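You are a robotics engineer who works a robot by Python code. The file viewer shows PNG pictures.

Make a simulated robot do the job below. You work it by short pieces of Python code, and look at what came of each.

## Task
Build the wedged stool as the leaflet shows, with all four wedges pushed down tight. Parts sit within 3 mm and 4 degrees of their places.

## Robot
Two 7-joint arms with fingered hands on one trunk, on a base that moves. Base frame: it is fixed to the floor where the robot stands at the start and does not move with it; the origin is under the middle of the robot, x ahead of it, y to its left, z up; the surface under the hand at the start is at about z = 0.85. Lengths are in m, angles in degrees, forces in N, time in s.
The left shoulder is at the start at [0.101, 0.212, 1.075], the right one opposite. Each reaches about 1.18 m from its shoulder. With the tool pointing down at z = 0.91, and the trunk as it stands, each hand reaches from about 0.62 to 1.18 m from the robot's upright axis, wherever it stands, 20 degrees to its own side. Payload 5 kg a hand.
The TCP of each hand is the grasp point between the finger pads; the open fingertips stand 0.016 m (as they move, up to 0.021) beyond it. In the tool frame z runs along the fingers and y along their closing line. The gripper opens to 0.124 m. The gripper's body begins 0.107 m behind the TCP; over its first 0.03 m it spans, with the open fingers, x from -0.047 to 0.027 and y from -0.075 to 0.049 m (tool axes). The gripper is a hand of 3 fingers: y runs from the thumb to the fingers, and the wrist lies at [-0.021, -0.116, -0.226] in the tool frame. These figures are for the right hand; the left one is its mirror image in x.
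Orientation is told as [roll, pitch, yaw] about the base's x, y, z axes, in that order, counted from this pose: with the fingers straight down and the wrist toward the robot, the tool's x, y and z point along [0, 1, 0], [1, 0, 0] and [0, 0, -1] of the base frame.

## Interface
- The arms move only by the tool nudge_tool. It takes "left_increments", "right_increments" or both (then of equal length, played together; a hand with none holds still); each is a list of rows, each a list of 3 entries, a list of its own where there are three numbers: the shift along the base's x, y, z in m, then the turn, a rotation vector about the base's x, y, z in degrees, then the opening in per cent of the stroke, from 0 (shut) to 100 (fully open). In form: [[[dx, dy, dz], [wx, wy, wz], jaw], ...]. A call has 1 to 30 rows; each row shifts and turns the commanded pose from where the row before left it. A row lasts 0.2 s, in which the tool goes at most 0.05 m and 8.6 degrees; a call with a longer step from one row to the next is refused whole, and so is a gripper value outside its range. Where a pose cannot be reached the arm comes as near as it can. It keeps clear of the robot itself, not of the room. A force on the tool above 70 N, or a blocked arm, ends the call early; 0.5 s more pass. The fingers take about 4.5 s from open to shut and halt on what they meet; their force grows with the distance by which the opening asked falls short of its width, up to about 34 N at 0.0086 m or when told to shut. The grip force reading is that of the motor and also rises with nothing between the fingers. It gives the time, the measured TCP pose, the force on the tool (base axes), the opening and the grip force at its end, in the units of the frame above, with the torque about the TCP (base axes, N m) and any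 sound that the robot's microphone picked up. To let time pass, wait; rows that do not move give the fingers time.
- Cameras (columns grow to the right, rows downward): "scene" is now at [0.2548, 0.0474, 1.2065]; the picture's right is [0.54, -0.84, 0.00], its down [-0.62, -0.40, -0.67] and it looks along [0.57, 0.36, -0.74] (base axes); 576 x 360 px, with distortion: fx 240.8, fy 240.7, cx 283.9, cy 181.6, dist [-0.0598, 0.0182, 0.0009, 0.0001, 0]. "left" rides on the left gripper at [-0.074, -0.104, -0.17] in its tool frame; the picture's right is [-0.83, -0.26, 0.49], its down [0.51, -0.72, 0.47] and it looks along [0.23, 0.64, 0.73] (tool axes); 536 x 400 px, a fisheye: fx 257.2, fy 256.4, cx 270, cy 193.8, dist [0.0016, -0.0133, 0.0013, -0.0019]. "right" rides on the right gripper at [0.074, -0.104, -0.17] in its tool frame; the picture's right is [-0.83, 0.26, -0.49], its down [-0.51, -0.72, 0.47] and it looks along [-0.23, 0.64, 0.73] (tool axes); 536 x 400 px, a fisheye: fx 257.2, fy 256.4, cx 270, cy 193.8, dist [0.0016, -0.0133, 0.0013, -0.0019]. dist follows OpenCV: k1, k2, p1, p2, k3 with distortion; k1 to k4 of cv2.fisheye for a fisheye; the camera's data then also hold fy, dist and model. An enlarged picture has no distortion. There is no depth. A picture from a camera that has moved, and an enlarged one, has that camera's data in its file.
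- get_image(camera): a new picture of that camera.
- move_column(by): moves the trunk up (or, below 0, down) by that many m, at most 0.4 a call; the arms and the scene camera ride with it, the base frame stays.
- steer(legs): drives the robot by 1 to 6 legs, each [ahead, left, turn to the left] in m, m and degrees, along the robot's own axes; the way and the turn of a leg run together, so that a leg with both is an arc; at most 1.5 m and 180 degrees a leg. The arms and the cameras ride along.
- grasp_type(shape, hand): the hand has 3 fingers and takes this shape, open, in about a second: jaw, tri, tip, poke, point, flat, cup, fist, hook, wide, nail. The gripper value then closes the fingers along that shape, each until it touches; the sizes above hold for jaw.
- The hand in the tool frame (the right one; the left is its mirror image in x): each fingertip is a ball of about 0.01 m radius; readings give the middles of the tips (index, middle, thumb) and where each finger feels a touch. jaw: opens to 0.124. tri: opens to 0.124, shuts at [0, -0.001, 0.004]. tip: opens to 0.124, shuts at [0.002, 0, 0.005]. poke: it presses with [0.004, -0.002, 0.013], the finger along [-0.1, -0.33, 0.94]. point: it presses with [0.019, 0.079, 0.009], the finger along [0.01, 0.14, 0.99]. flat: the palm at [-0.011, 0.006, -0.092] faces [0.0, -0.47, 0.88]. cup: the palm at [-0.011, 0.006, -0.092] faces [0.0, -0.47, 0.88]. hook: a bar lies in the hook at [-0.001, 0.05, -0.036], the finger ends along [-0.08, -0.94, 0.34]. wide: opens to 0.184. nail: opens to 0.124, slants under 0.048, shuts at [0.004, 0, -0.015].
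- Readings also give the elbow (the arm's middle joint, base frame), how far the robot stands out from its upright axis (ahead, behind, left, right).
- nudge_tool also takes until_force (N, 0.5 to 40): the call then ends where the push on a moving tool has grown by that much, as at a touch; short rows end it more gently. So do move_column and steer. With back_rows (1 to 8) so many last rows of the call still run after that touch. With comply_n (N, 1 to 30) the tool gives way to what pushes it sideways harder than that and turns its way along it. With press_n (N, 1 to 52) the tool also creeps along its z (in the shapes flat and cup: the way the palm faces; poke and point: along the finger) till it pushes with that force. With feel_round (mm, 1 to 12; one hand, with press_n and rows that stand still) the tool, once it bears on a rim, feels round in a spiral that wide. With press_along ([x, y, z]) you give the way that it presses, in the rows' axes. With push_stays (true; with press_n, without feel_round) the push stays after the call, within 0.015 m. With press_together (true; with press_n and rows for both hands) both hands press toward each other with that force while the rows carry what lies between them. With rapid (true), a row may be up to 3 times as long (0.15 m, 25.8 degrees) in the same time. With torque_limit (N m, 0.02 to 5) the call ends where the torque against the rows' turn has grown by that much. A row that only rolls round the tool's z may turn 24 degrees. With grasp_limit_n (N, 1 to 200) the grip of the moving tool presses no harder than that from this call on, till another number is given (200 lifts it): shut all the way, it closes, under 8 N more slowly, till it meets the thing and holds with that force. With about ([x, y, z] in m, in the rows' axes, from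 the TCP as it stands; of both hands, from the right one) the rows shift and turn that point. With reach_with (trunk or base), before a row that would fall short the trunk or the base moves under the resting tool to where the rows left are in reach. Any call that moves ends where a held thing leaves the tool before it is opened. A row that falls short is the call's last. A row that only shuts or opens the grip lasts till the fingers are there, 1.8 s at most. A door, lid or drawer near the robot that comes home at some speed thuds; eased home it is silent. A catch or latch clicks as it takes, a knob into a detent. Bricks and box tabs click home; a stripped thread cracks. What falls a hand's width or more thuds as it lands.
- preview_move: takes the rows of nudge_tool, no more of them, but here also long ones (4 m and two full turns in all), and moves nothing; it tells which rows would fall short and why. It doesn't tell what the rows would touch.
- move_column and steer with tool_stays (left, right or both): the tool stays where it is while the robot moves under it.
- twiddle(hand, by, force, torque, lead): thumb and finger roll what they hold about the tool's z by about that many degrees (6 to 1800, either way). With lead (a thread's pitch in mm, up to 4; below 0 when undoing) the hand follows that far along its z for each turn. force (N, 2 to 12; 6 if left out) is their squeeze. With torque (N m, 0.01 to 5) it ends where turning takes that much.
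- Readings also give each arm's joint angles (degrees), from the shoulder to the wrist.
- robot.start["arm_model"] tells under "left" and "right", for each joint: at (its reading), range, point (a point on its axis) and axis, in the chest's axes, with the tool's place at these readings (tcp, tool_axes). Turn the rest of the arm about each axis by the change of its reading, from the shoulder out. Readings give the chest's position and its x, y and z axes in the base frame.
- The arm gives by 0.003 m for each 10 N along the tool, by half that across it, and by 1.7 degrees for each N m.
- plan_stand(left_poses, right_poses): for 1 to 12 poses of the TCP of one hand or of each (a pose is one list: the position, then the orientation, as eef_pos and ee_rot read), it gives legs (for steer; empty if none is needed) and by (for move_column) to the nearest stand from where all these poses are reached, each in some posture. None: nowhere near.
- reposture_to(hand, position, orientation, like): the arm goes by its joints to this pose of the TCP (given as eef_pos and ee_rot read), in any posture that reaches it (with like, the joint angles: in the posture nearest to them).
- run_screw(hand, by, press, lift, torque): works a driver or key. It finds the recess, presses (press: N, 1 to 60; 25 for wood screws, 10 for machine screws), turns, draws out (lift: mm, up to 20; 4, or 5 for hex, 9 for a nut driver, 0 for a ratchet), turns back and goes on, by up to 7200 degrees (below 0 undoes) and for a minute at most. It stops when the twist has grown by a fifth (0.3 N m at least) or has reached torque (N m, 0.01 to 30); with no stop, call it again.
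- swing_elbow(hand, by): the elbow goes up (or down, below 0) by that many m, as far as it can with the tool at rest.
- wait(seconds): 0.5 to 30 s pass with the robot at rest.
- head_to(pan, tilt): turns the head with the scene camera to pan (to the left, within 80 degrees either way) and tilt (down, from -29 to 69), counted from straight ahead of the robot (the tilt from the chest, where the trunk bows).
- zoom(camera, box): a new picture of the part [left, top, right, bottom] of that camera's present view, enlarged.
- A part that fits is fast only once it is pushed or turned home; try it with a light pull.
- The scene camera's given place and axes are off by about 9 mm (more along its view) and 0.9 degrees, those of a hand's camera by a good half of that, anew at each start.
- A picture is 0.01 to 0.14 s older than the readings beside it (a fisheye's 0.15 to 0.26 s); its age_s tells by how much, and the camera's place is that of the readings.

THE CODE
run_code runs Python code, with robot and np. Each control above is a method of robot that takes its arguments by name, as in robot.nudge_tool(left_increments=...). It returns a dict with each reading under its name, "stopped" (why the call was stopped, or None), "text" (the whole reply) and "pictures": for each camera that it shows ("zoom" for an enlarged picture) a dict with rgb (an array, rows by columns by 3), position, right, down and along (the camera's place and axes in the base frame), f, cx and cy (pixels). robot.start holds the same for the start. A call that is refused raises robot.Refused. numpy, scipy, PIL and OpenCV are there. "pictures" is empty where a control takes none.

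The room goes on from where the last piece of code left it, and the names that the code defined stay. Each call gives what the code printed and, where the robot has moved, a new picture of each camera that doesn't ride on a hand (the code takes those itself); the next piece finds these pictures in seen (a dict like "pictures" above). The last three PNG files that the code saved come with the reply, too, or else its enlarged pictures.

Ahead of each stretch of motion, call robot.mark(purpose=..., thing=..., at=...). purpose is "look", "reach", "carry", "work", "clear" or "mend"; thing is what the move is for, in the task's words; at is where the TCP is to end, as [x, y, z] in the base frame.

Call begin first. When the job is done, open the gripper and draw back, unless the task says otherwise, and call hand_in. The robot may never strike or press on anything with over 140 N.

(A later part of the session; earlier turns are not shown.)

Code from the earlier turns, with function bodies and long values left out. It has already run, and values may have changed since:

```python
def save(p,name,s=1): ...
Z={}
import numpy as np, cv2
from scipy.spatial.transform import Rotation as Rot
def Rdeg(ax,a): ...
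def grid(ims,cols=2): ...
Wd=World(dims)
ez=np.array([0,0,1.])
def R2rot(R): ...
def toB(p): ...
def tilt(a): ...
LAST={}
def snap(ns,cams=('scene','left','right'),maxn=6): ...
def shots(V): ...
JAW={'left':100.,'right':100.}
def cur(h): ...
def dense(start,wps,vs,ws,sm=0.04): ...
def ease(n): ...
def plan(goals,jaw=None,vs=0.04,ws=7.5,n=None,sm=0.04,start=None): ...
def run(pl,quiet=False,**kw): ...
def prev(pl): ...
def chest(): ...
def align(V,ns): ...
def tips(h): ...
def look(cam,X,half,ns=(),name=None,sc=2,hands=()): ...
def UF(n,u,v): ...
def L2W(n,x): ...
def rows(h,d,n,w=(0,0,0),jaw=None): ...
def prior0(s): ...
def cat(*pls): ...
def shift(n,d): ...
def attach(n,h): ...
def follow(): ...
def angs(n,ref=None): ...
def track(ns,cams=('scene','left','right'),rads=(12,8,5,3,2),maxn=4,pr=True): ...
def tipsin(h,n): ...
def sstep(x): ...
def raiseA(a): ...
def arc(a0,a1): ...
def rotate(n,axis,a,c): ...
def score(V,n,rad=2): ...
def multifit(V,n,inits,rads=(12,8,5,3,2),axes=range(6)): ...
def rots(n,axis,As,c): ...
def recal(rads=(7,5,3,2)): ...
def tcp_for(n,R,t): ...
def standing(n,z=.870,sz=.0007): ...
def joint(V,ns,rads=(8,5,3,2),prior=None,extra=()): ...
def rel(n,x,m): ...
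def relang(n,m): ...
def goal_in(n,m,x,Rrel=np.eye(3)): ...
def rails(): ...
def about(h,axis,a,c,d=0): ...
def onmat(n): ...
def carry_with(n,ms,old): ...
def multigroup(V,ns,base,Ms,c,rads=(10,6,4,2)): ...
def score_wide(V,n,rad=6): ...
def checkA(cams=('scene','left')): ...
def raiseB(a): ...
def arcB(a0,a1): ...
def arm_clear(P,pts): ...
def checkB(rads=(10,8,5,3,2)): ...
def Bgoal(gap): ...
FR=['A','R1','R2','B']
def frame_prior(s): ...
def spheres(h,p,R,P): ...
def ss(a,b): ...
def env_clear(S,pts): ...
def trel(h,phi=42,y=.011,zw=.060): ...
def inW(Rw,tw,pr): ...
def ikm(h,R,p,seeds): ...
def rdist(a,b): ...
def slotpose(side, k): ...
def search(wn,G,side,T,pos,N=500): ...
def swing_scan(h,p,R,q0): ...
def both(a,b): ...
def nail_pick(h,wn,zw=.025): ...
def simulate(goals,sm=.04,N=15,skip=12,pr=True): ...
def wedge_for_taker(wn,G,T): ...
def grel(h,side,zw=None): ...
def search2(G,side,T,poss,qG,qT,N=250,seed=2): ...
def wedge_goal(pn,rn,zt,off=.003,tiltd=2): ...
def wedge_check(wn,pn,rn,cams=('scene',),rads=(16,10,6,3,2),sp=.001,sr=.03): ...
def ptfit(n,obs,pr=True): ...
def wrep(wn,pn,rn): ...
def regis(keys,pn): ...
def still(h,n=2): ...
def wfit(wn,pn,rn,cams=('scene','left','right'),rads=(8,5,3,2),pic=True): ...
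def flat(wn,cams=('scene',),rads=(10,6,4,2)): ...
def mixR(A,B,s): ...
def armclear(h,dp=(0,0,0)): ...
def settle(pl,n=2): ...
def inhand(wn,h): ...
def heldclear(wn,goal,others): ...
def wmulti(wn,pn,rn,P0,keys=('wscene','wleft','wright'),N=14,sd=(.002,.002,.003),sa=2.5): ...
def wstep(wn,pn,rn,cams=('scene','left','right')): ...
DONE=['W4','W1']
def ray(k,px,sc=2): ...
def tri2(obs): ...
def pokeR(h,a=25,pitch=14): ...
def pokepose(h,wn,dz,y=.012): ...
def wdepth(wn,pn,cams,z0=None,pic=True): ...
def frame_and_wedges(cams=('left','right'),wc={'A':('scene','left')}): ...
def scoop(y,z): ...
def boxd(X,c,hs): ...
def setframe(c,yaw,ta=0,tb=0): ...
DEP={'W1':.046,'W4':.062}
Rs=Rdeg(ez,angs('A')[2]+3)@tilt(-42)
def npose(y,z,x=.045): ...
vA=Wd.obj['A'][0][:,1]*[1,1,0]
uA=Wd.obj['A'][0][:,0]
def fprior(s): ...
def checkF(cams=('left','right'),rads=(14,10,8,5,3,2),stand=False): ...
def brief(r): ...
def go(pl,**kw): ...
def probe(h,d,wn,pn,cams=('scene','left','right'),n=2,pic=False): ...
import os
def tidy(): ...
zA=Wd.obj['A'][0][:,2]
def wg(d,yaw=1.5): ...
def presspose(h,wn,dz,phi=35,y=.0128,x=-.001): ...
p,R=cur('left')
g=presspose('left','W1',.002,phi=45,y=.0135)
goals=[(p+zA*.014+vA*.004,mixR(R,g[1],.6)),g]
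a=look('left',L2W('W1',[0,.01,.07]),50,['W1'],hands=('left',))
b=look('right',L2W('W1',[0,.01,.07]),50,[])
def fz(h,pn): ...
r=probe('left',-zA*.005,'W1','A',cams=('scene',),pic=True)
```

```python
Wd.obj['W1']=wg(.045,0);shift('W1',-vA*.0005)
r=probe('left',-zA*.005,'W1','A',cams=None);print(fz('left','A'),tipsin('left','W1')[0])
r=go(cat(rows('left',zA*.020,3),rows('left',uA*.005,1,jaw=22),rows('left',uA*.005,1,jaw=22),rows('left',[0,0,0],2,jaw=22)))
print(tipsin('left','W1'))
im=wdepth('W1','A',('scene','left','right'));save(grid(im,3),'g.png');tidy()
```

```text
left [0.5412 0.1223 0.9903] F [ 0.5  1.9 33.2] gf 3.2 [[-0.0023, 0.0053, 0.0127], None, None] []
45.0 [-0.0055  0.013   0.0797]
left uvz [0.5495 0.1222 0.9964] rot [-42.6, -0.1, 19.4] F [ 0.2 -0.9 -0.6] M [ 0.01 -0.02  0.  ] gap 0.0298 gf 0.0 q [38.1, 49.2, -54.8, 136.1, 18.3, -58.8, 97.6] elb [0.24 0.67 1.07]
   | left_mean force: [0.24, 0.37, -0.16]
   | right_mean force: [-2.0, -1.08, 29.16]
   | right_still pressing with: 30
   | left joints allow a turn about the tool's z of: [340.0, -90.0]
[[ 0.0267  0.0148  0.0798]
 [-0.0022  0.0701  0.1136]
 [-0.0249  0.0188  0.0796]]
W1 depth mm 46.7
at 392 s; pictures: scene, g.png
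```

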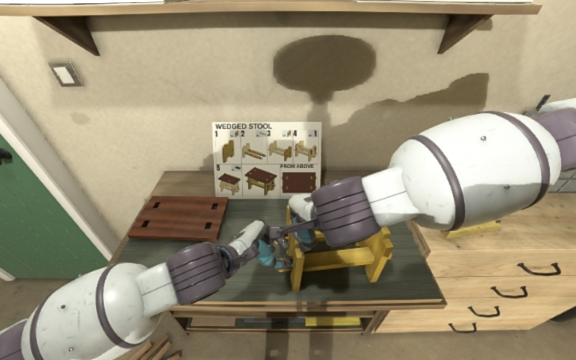

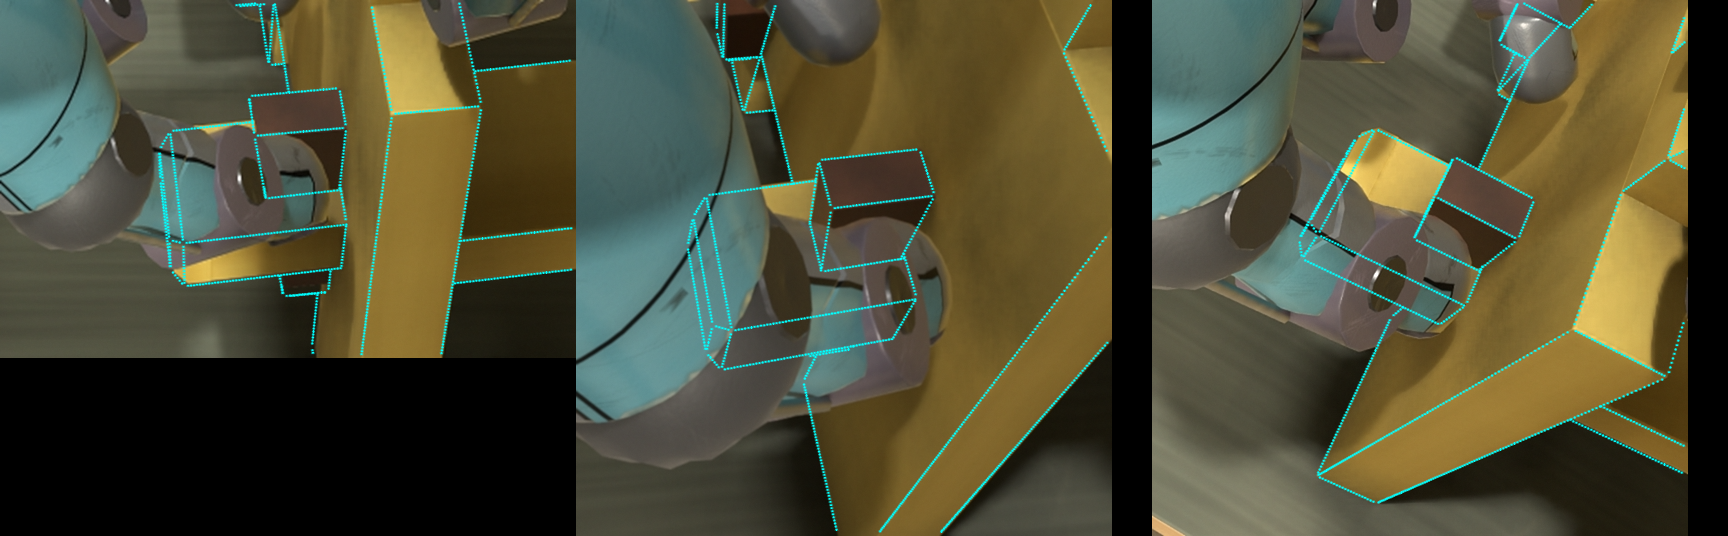

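```python
r=go(cat(rows('left',-zA*.016-vA*.0015-uA*.0008,3),rows('left',[0,0,0],4,jaw=0)),grasp_limit_n=14);print(tipsin('left','W1'))
r=probe('left',zA*.003,'W1','A')
r=probe('left',zA*.003,'W1','A',pic=True);tidy()
```

```text
left uvz [0.5502 0.1214 0.9805] rot [-42.5, 0.0, 19.5] F [-0.9  0.9  0. ] M [ 0.03 -0.01  0.03] gap 0.0064 gf 14.5 q [37.3, 49.1, -55.9, 134.9, 16.4, -57.2, 98.1] elb [0.24 0.67 1.07]
   | left_mean force: [-0.66, -0.3, 0.12]
   | left_touch: [[-0.0031, 0.0045, 0.0047], -, [0.0008, -0.0062, 0.0034]]
   | right_mean force: [-1.35, -1.08, 31.66]
   | right_still pressing with: 30
   | left joints allow a turn about the tool's z of: [340.0, -90.0]
[[ 0.0118  0.0129  0.0668]
 [-0.0024  0.0765  0.1087]
 [-0.0121  0.0172  0.0661]]
left [0.5501 0.1215 0.9802] F [-0.3 -0.7 -5.2] gf 14.4 [[-0.0028, 0.0039, 0.0049], None, [-0.0001, -0.0065, 0.0028]] []
W1 depth mm 47.2
left [0.5508 0.1191 0.9827] F [-0.4  0.5 -8.2] gf 14.1 [[-0.0028, 0.0034, 0.0054], None, [0.001, -0.0069, 0.003]] []
W1 depth mm 47.3
at 397 s; pictures: scene, g.png
```

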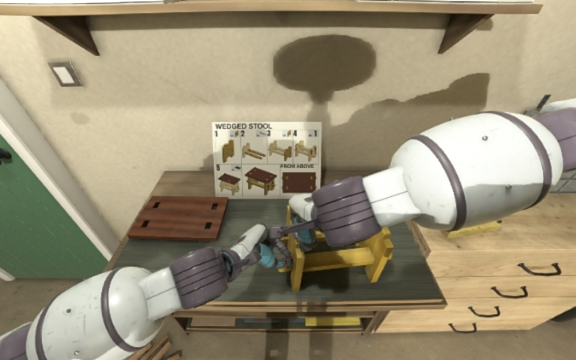

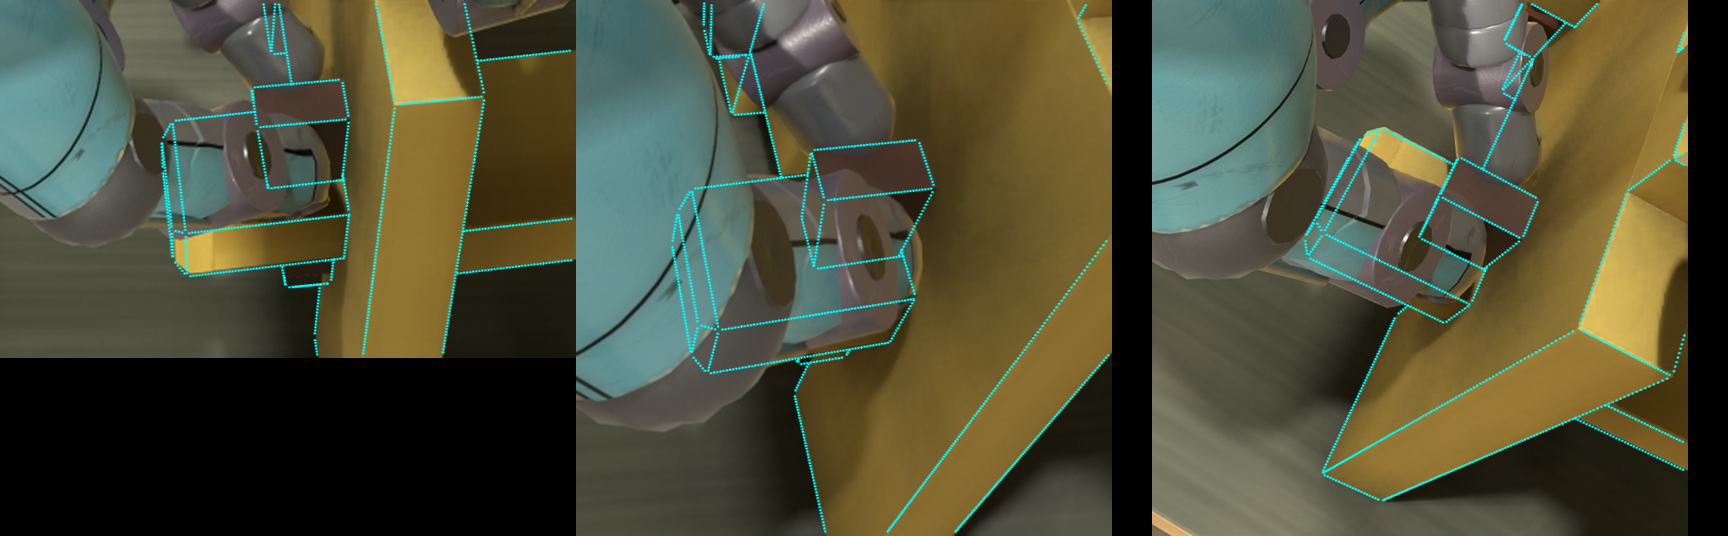

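```python
print(r['text'])
a=look('right',L2W('A',[-.045,0,.19]),70,[],hands=('right',));b=look('scene',L2W('A',[0,-.1,.1]),100,[])
save(a,'a.png',.6);save(b,'b.png')
```

```text
time_s: 397.4
left_eef_pos: [0.5126, 0.2342, 0.9827]
left_ee_rot: [-42.5, 0.0, 19.5]
left_contact_force: [-1.3, 0.3, -8.3]
left_mean force: [-0.57, 0.32, -8.16]
left_moment: [0.02, 0.01, 0.06]
left_finger_gap: 0.0055
left_gripper_force: 14.1
left_shape: tip
left_fingertips: [[-0.0034, 0.0097, 0.0054], [0.0119, -0.0026, -0.0704], [0.0009, -0.0149, 0.0024]]
left_touch: [[-0.0028, 0.0034, 0.0054], -, [0.001, -0.0069, 0.003]]
left_joint angles: [37.5, 48.9, -55.8, 135.2, 16.7, -57.8, 98.0]
left_elbow: [0.0882, 0.7102, 1.067]
right_eef_pos: [0.52, 0.2045, 1.0523]
right_ee_rot: [3.6, -0.9, 20.2]
right_contact_force: [0.9, -0.6, 28.8]
right_mean force: [0.18, -0.11, 29.76]
right_still pressing with: 30
right_moment: [0.22, -0.09, 0.0]
right_finger_gap: 0.0001
right_gripper_force: 30.2
right_shape: nail
right_fingertips: [[0.0073, 0.0054, -0.0174], [-0.0116, -0.0033, -0.0709], [-0.0008, -0.0071, -0.0186]]
right_joint angles: [113.6, 40.5, -117.3, 137.5, 41.7, -70.5, 103.5]
right_elbow: [0.522, -0.2753, 1.4291]
left joints allow a turn about the tool's z of: [340.0, -90.0]
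trunk travel left (down, up): [-0.545, 0.019]
robot x, y, heading: [0.027, 0.1296, 12.4]
stands out: [0.562, 0.26, 0.644, 0.588]
chest position: [0.0225, 0.1274, 1.3649]
chest axes: [[0.9583, 0.2096, -0.1941], [-0.2137, 0.9769, -0.0001], [0.1896, 0.0416, 0.981]]
head pan, tilt: [0.1, 40.0]
at 397 s; pictures: a.png, b.png
```

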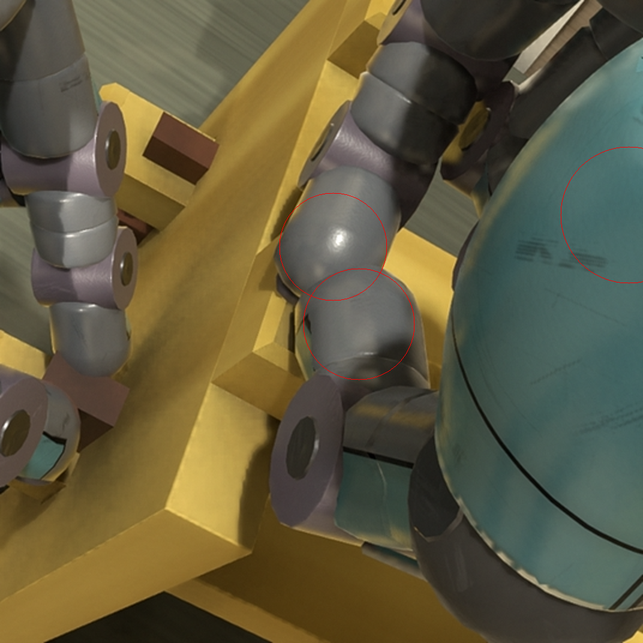

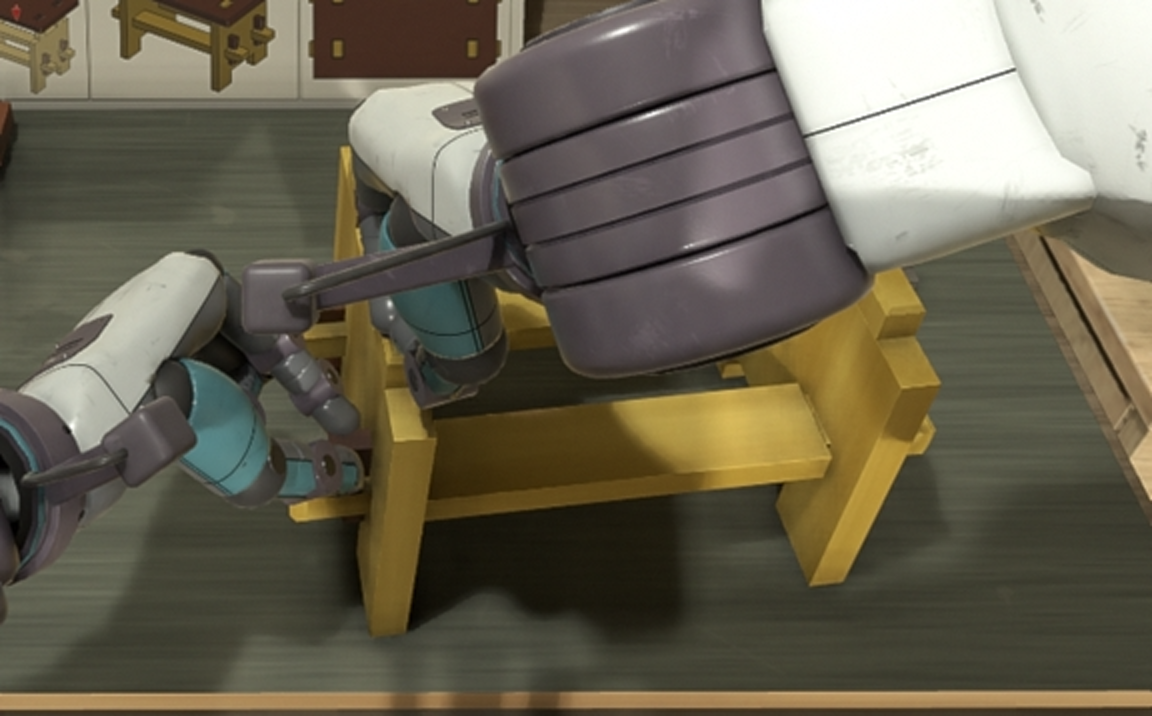

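```python
import linecache
ks=[k for k in linecache.cache if k.startswith('code')]
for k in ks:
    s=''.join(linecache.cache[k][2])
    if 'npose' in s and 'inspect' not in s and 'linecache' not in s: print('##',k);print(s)
print(np.round(toB(Rs.T),2),R2rot(Rs))
```

```text
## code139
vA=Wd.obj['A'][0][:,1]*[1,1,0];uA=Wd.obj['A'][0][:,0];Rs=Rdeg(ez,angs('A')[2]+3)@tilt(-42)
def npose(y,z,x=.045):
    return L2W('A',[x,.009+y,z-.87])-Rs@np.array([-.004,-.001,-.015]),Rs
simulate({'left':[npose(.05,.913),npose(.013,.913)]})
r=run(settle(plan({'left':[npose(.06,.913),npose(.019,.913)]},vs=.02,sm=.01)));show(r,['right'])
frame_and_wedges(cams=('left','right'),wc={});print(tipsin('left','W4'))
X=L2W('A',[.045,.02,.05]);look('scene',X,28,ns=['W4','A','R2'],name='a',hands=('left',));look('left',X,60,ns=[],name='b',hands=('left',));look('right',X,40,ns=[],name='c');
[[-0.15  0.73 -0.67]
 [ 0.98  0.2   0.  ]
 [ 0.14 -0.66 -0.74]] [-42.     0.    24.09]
at 397 s; pictures: none, as the robot has not moved
```

```python
Rs=Rdeg(ez,angs('A')[2]+4)@tilt(-58)
pL,RL=cur('left');st=npose(.125,.975)
goals=[(pL+vA*.05+ez*.005,RL),st]
simulate({'left':goals+[npose(.06,.91),npose(.012,.905)]})
prev(plan({'left':goals+[npose(.06,.91),npose(.012,.905)]}))
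robot.mark(purpose='clear',thing='wedge',at=st[0].tolist())
r=go(cat(rows('left',-zA*.005,1),rows('left',[0,0,0],1,jaw=22)),quiet=True)
pL,RL=cur('left');r=go(plan({'left':[(pL+vA*.05+ez*.005,RL),st]},vs=.03))
r=robot.grasp_type(shape='nail',hand='left');JAW['left']=100;LAST.update(r)
robot.mark(purpose='mend',thing='wedge',at=npose(.012,.905)[0].tolist())
r=go(cat(rows('left',[0,0,0],1,jaw=18),settle(plan({'left':[npose(.07,.912),npose(.03,.906)]},vs=.015,sm=.02,jaw={'left':18}))))
DEP['W1']=.047;frame_and_wedges(wc={'A':('scene','left','right')});tidy();print(tipsin('left','W4'))
X=L2W('A',[.045,.02,.05]);look('scene',X,28,ns=['W4','A','R2'],name='a',hands=('left',));look('left',X,70,ns=[],name='b',hands=('left',));look('right',X,40,ns=[],name='c');os.remove('g.png')
```

```text
L err 0.000 fingers -0.001 arm 0.031 table 0.044 leaflet 0.210 | R err 0.000 fingers -0.002 arm 0.071 table 0.260 leaflet 0.367 | hands 0.032 {'left': [29, 43, -50, 115, 11, -30, 102], 'right': [114, 40, -117, 138, 42, -71, 104]}
10 rows: every row is in reach
left fingertips at the last pose, as now bent (base frame): [[0.612, 0.253, 0.898], [0.572, 0.315, 0.925], [0.587, 0.246, 0.895]]
left uvz [0.628  0.2277 0.9706] rot [-58.2, 0.1, 23.2] F [-0.   0.3 -0.5] M [-0.02 -0.02  0.05] gap 0.0273 gf 0.0 q [30.3, 59.4, -47.4, 122.4, 22.8, -25.3, 102.8] elb [0.18 0.73 1.12]
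   | right_still pressing with: 30
   | left joints allow a turn about the tool's z of: [360.0, -120.0]
left uvz [0.6394 0.136  0.8955] rot [-57.8, -0.2, 23.2] F [-0.7 -0.1 -0.1] M [-0.   -0.02  0.  ] gap 0.0215 gf 0.1 q [29.0, 44.7, -50.3, 115.2, 12.4, -29.0, 101.7] elb [0.2  0.65 1.03]
   | left_mean force: [0.2, 0.27, -0.01]
   | right_mean force: [0.71, 1.06, 29.78]
   | right_still pressing with: 30
   | left joints allow a turn about the tool's z of: [330.0, -130.0]
n 3220 med 0.265 in1 0.852
('left', 172) [0.2 0.6 0.  2.5 1.3 1.2]
('right', 172) [-0.   0.3 -0.7 -0.6  0.1  0.1]
A [0.5964 0.1017 0.8702] [2.23 0.15 6.58] B [ 0.6223 -0.1208  0.8697] [-0.03 -0.09  6.8 ]
R1 shoulder gaps mm [0.1 1.5] vs A [-1.98 -0.15  0.03]
R2 shoulder gaps mm [-0.   1.3] vs A [-2.3  -0.32 -0.02]
W1 depth mm 47.5
W4 depth mm 60.9
[[ 0.023   0.0323  0.0087]
 [-0.0068  0.0769  0.0147]
 [-0.021   0.032   0.0079]]
at 408 s; pictures: scene, a.png, b.png, c.png
```

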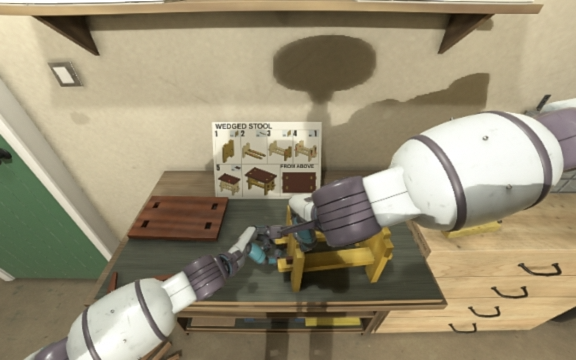

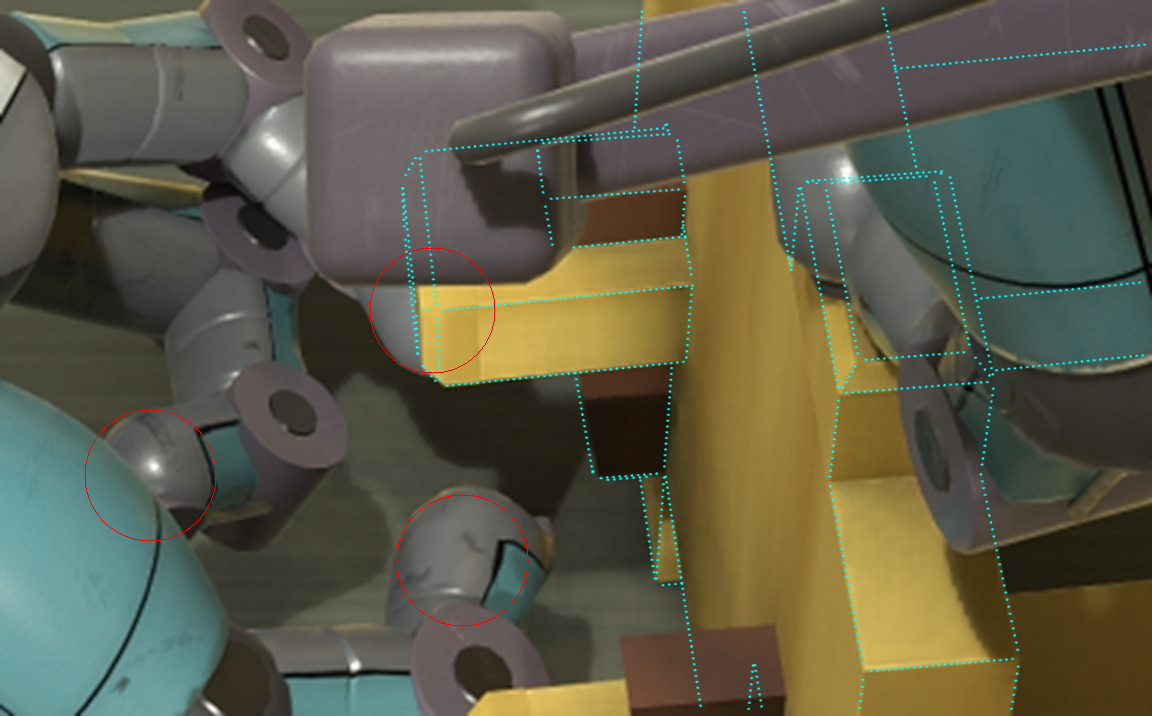

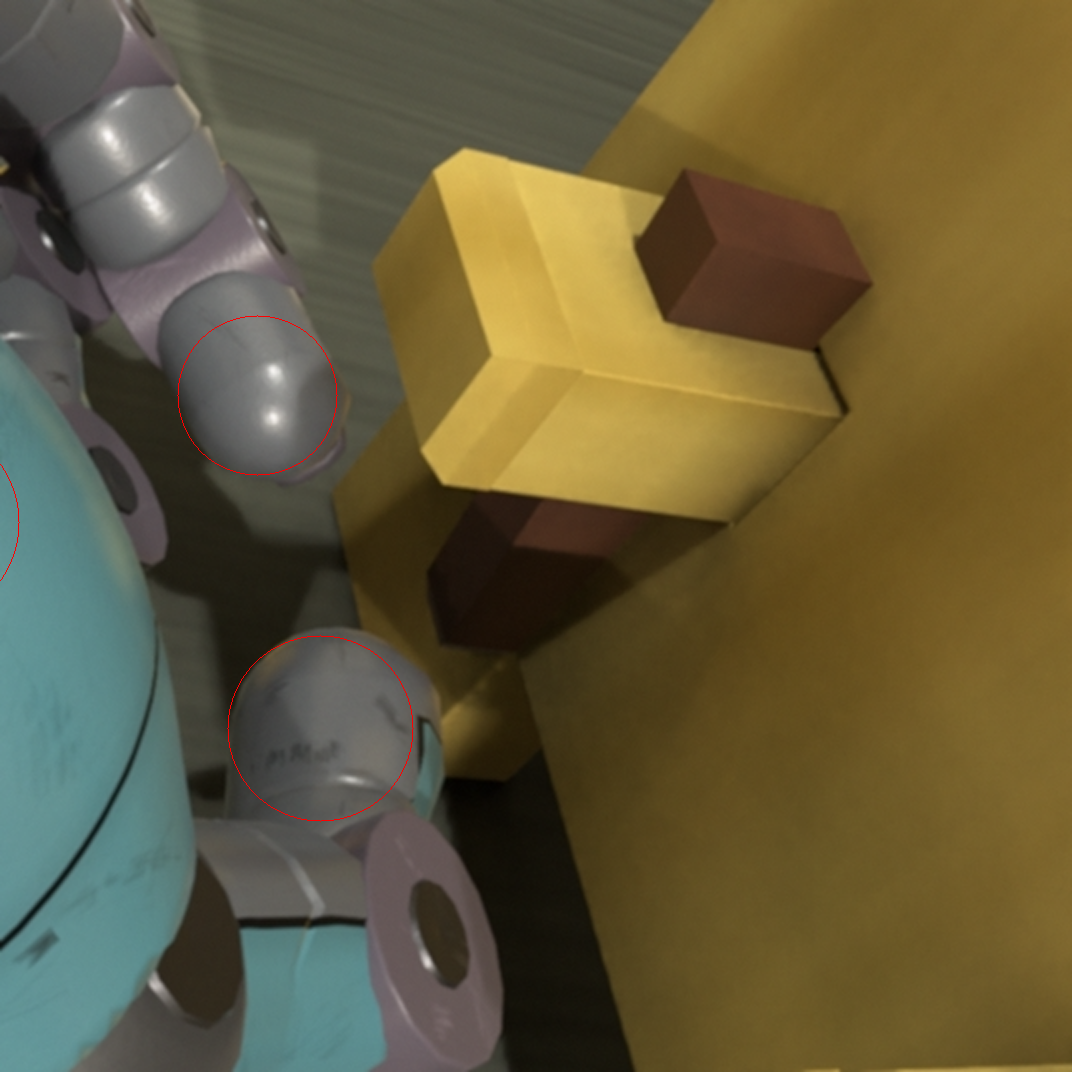

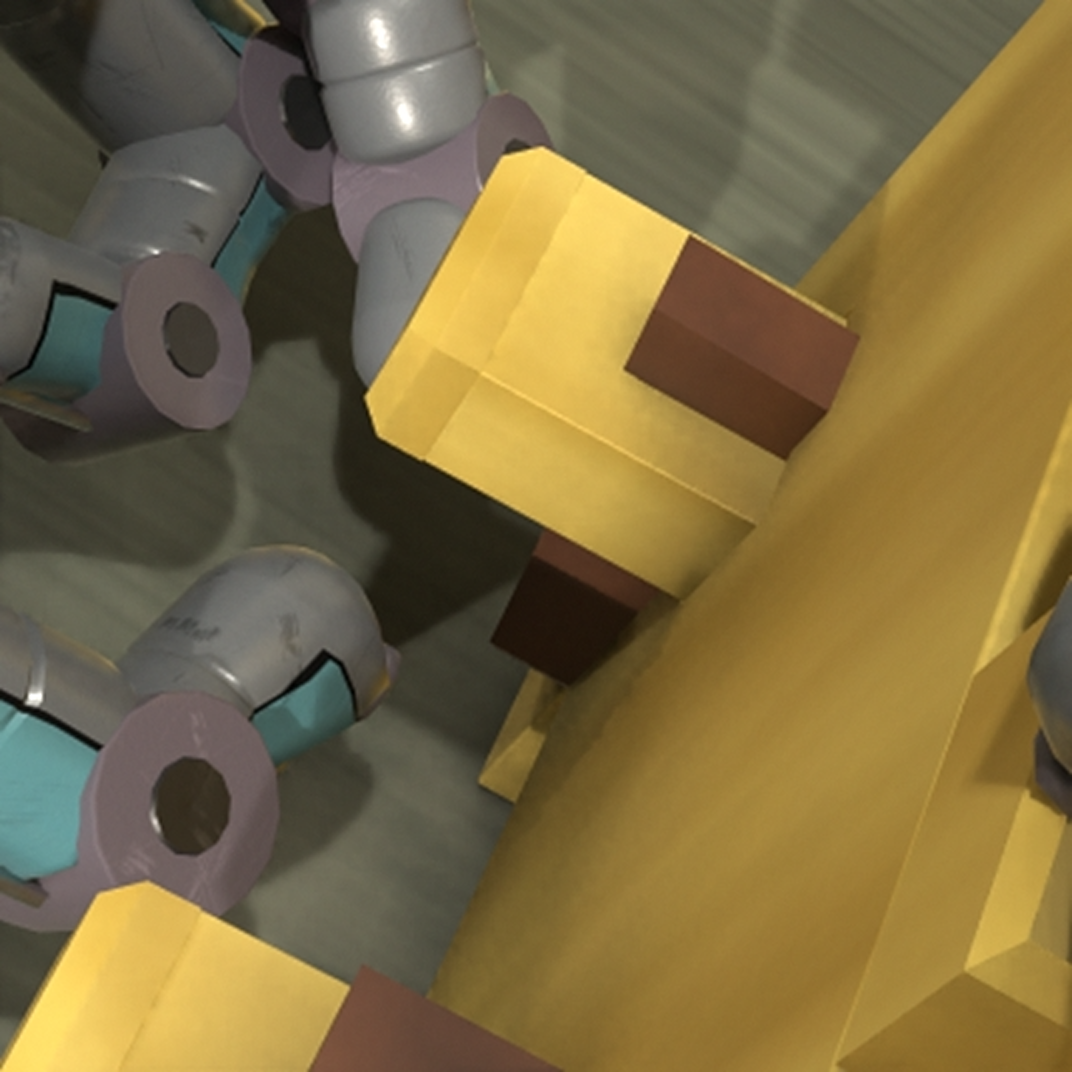

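```python
vA=Wd.obj['A'][0][:,1]*[1,1,0];uA=Wd.obj['A'][0][:,0];zA=Wd.obj['A'][0][:,2]
r=go(rows('left',-vA*.014+ez*.005-uA*.0005,3,jaw=13),quiet=True)
r=run(rows('left',-vA*.007,7),until_force=2.5);print(tipsin('left','W4'))
r=go(still('right',4),press_n=52,press_along=[0,0,-1],push_stays=True)
r=go(rows('left',[0,0,0],4,jaw=0),grasp_limit_n=200);print(tipsin('left','W4'))
def pics():
    X=L2W('A',[.045,.02,.055]);im=[look('left',X,60),look('right',X,34)];save(np.hstack(im),'g.png',.75)
pics()
```

```text
left uvz [0.6418 0.115  0.9007] rot [-57.8, -0.2, 23.2] F [ 0.1  1.1 -0.4] M [-0.04 -0.   -0.04] gap 0.0167 gf 0.2 q [29.6, 42.4, -50.4, 115.2, 11.9, -31.2, 101.2] elb [0.21 0.63 1.01]
   | left_touch: [-, -, [-0.0098, -0.0135, -0.007]]
   | right_still pressing with: 30
   | left joints allow a turn about the tool's z of: [330.0, -130.0]
[[ 0.0183  0.0126  0.0156]
 [-0.0067  0.0559  0.0207]
 [-0.0183  0.0124  0.0141]]
right uvz [0.5516 0.088  1.0508] rot [3.9, -1.3, 20.3] F [ 0.1 -1.9 51.5] M [ 0.39 -0.13 -0.06] gap 0.0001 gf 29.9 q [113.2, 40.7, -117.1, 137.4, 41.1, -70.5, 103.6] elb [ 0.45 -0.38  1.42]
   | left_mean force: [-0.61, 2.7, 0.46]
   | left_touch: [-, -, [-0.0102, -0.0116, -0.0069]]
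   | right_mean force: [-0.8, -1.11, 47.98]
   | right_still pressing with: 52
   | right joints allow a turn about the tool's z of: [80.0, -60.0]
left uvz [0.6405 0.1164 0.902 ] rot [-57.8, 0.1, 23.2] F [-0.5  4.1 -0.1] M [-0.06  0.06  0.03] gap 0.0049 gf 33.7 q [29.5, 42.3, -50.4, 115.2, 11.9, -31.3, 101.3] elb [0.21 0.63 1.01]
   | left_mean force: [-0.35, 3.11, 0.41]
   | left_touch: [[-0.0032, 0.0051, -0.0103], -, [-0.0003, -0.005, -0.009]]
   | right_mean force: [0.56, -1.53, 51.11]
   | right_still pressing with: 52
   | left joints allow a turn about the tool's z of: [330.0, -130.0]
[[ 0.0121  0.0117  0.0178]
 [-0.0081  0.0675  0.0274]
 [-0.0135  0.0138  0.0157]]
at 414 s; pictures: scene, g.png
```

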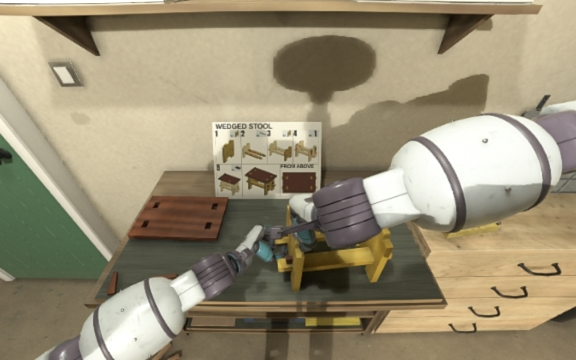

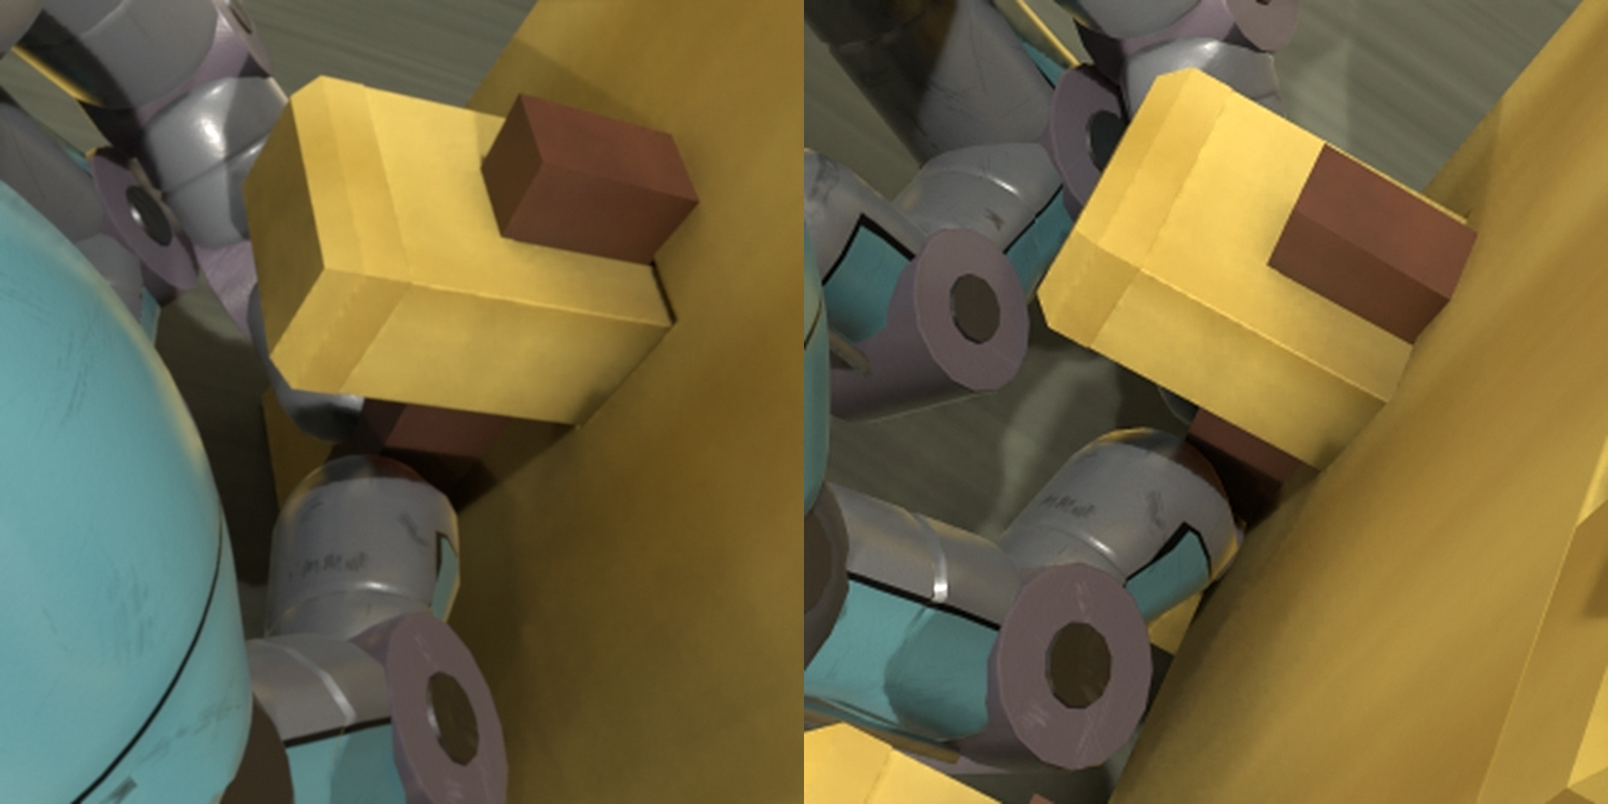

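```python
def w4(wn='W4',pn='A',rn='R2',cams=('left','right'),pic=True):
    keys=[]
    for c in cams:
        look(c,L2W(pn,[rel(rn,[0,0,0],pn)[0],.02,.08]),{'scene':24,'left':56,'right':34}[c],name='d'+c);keys.append('d'+c)
    regis(keys,pn);V=[Z[k] for k in keys];P0=Wd.obj[wn]
    Wd.fit([(V,FR+DONE)],[('obj',wn)],rads=(10,6,4,2),verbose=False,prior=lambda s:np.r_[(L2W(wn,[0,.01,.06])-P0[1]-P0[0]@[0,.01,.06])/.004,Rot.from_matrix(s.obj[wn][0]@P0[0].T).as_rotvec()/.08])
    wrep(wn,pn,rn);tidy()
    if pic: save(np.hstack([Wd.draw(p,FR+DONE,2) for p in V]),'g.png',.75)
w4(pic=False)
for d in (.006,.004,.004):
    r=probe('left',-uA*d,'W4','A',cams=None);print(tipsin('left','A')[[0,2]].mean(0),np.round(toB(r['right_mean force']),1),toB(cur('right')[0]))
    if np.array(r['left_mean force'])@uA>27: break
w4()
```

```text
W4 tip edge vs slot mm [ -0.5  -0.6 -60.6] head [-0.5 -0.5  9.4] ang [-0.1  -0.01  0.05]
left [0.6402 0.1171 0.9009] F [12.8  2.  -0.2] gf 34.2 [[-0.0028, 0.0058, -0.009], None, [0.0004, -0.004, -0.0094]] []
[0.0449 0.0224 0.0416] [-2.4 -2.2 52.4] [0.5515 0.088  1.0507]
left [0.6367 0.1163 0.9017] F [18.   2.1  0.2] gf 33.7 [[-0.002, 0.0085, -0.0087], None, [0.001, -0.0018, -0.009]] []
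[0.0422 0.0224 0.0423] [-3.3 -2.  53.1] [0.5514 0.0881 1.0506]
left [0.6348 0.1151 0.9017] F [23.8  1.7  1.3] gf 34.0 [[-0.0022, 0.0103, -0.0077], None, [0.001, -0.0001, -0.0091]] []
[0.0428 0.0217 0.0423] [-4.3 -2.1 53.4] [0.5514 0.0882 1.0506]
W4 tip edge vs slot mm [ -0.2  -0.7 -60.6] head [-0.5 -0.5  9.4] ang [-0.18 -0.21  0.1 ]
at 417 s; pictures: scene, g.png
```

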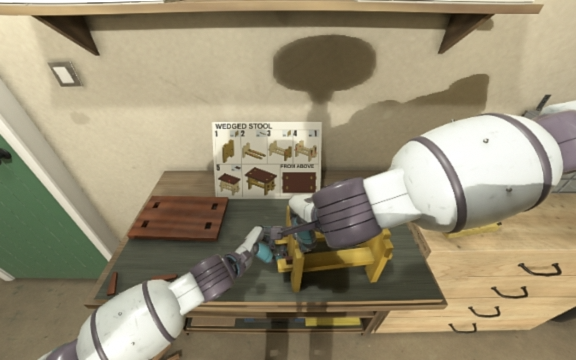

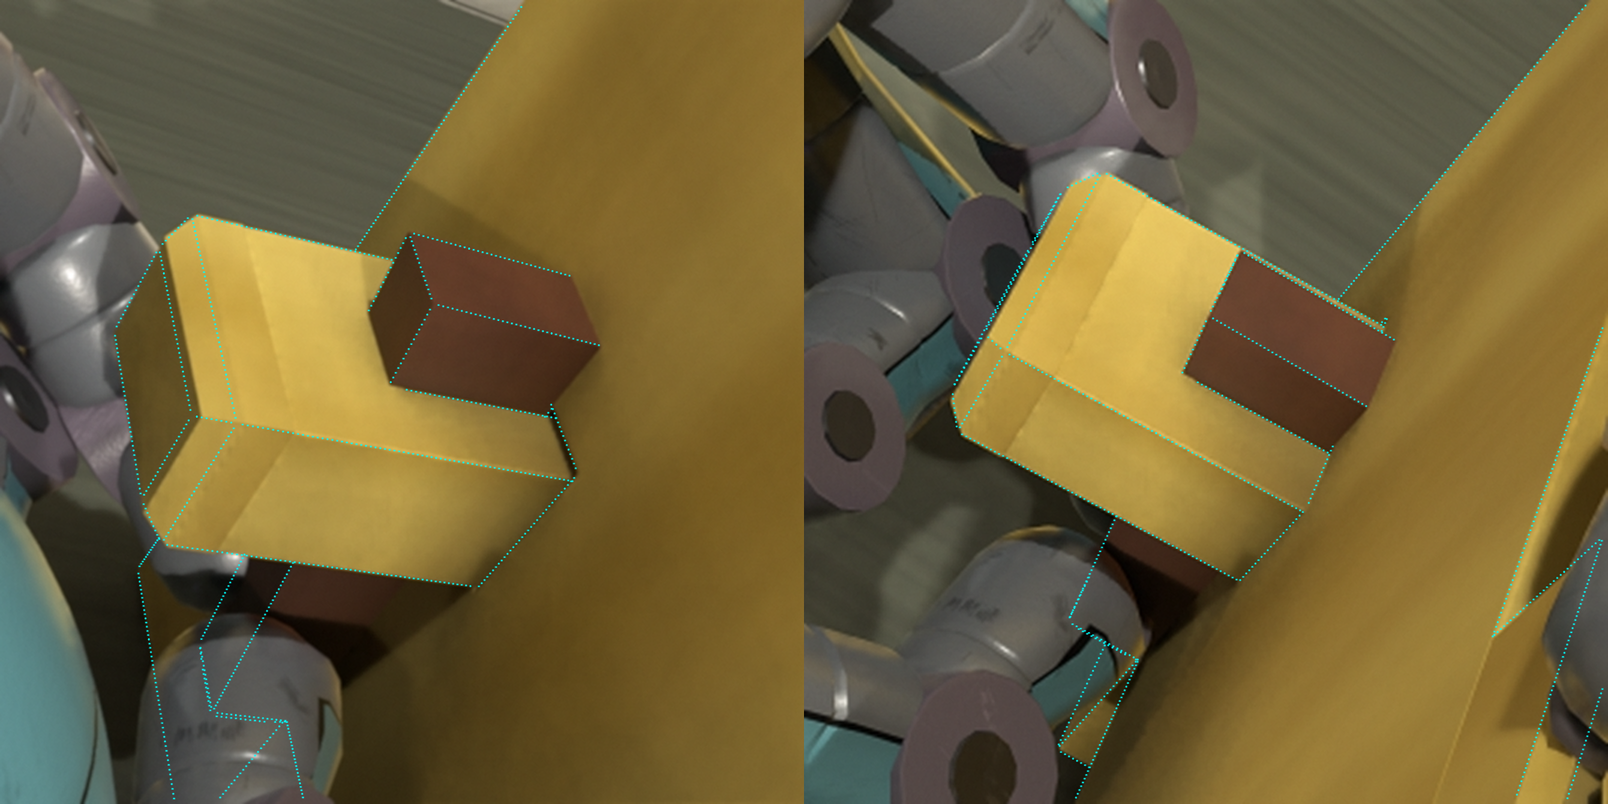

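```python
for d,n in ((.024,4),(.004,2),(.004,2),(.004,2)):
    r=probe('left',uA*d,'W4','A',cams=None,n=n);print(tipsin('left','A')[[0,2]].mean(0),np.round(toB(r['right_mean force']),1),toB(cur('right')[0]))
    if np.array(r['left_mean force'])@uA<-29 or tipsin('left','A')[[0,2]].mean(0)[0]>.052: break
w4()
```

```text
left [0.6436 0.1147 0.9023] F [-16.7   5.5   0.4] gf 34.1 [[-0.0029, 0.0035, -0.0106], None, [0.0024, -0.0071, -0.008]] []
[0.0449 0.0201 0.0438] [ 4.5 -1.3 49.3] [0.5519 0.0877 1.0506]
left [0.6452 0.1144 0.9028] F [-22.2   6.3   3.7] gf 33.4 [[-0.0038, 0.0018, -0.0111], None, [0.0019, -0.0091, -0.0074]] []
[0.0451 0.0192 0.0448] [ 6.9 -0.7 50.6] [0.552  0.0878 1.0505]
left [0.6496 0.1151 0.9034] F [-25.    4.8   4.8] gf 33.8 [[-0.0024, -0.0004, -0.0095], None, [0.0014, -0.0118, -0.0072]] []
[0.0478 0.019  0.045 ] [ 8.  -0.2 50.2] [0.5537 0.0893 1.0516]
left [0.6521 0.1148 0.9034] F [-28.8   5.2   6.5] gf 33.9 [[-0.0044, -0.002, -0.0093], None, [-0.0003, -0.0138, -0.0056]] []
[0.0485 0.0192 0.0456] [10.4 -0.1 50.1] [0.554  0.0894 1.0517]
W4 tip edge vs slot mm [  0.7   1.  -59.9] head [-0.2 -0.3 10. ] ang [ 1.03 -0.72 -1.72]
at 422 s; pictures: scene, g.png
```

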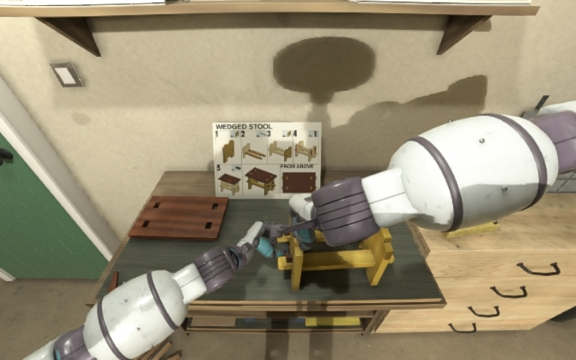

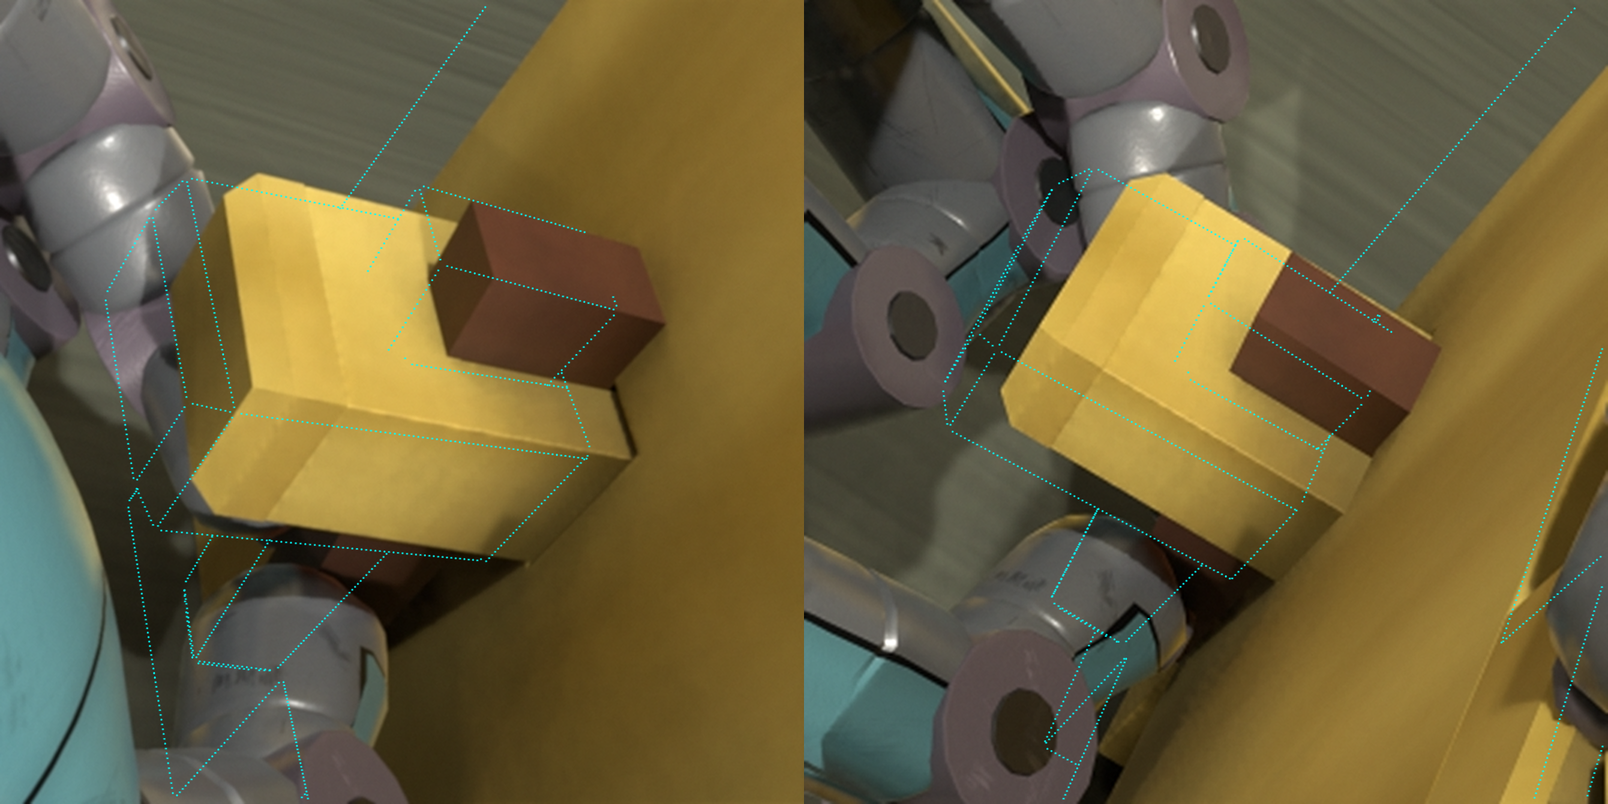

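```python
c=L2W('A',[-.045,0,0])
for n in FR+DONE: rotate(n,ez,-2.5,c);shift(n,uA*.002)
frame_and_wedges(wc={});w4()
```

```text
n 3172 med 0.308 in1 0.842
('left', 178) [-1.1  0.8  0.   1.7 -1.6  1. ]
('right', 178) [ 0.3  0.9 -1.   0.9 -1.  -0.6]
A [0.5993 0.0973 0.8702] [ 1.44 -0.04  2.91] B [ 0.6123 -0.1258  0.8715] [-0.77 -1.19  2.83]
R1 shoulder gaps mm [0.1 0.8] vs A [-1.57  0.05  0.05]
R2 shoulder gaps mm [-0.  1.] vs A [-2.   -0.23  0.07]
W4 tip edge vs slot mm [ -0.2  -0.4 -60.1] head [-0.6 -0.4  9.9] ang [-0.02 -0.33 -0.02]
at 422 s; pictures: g.png
```

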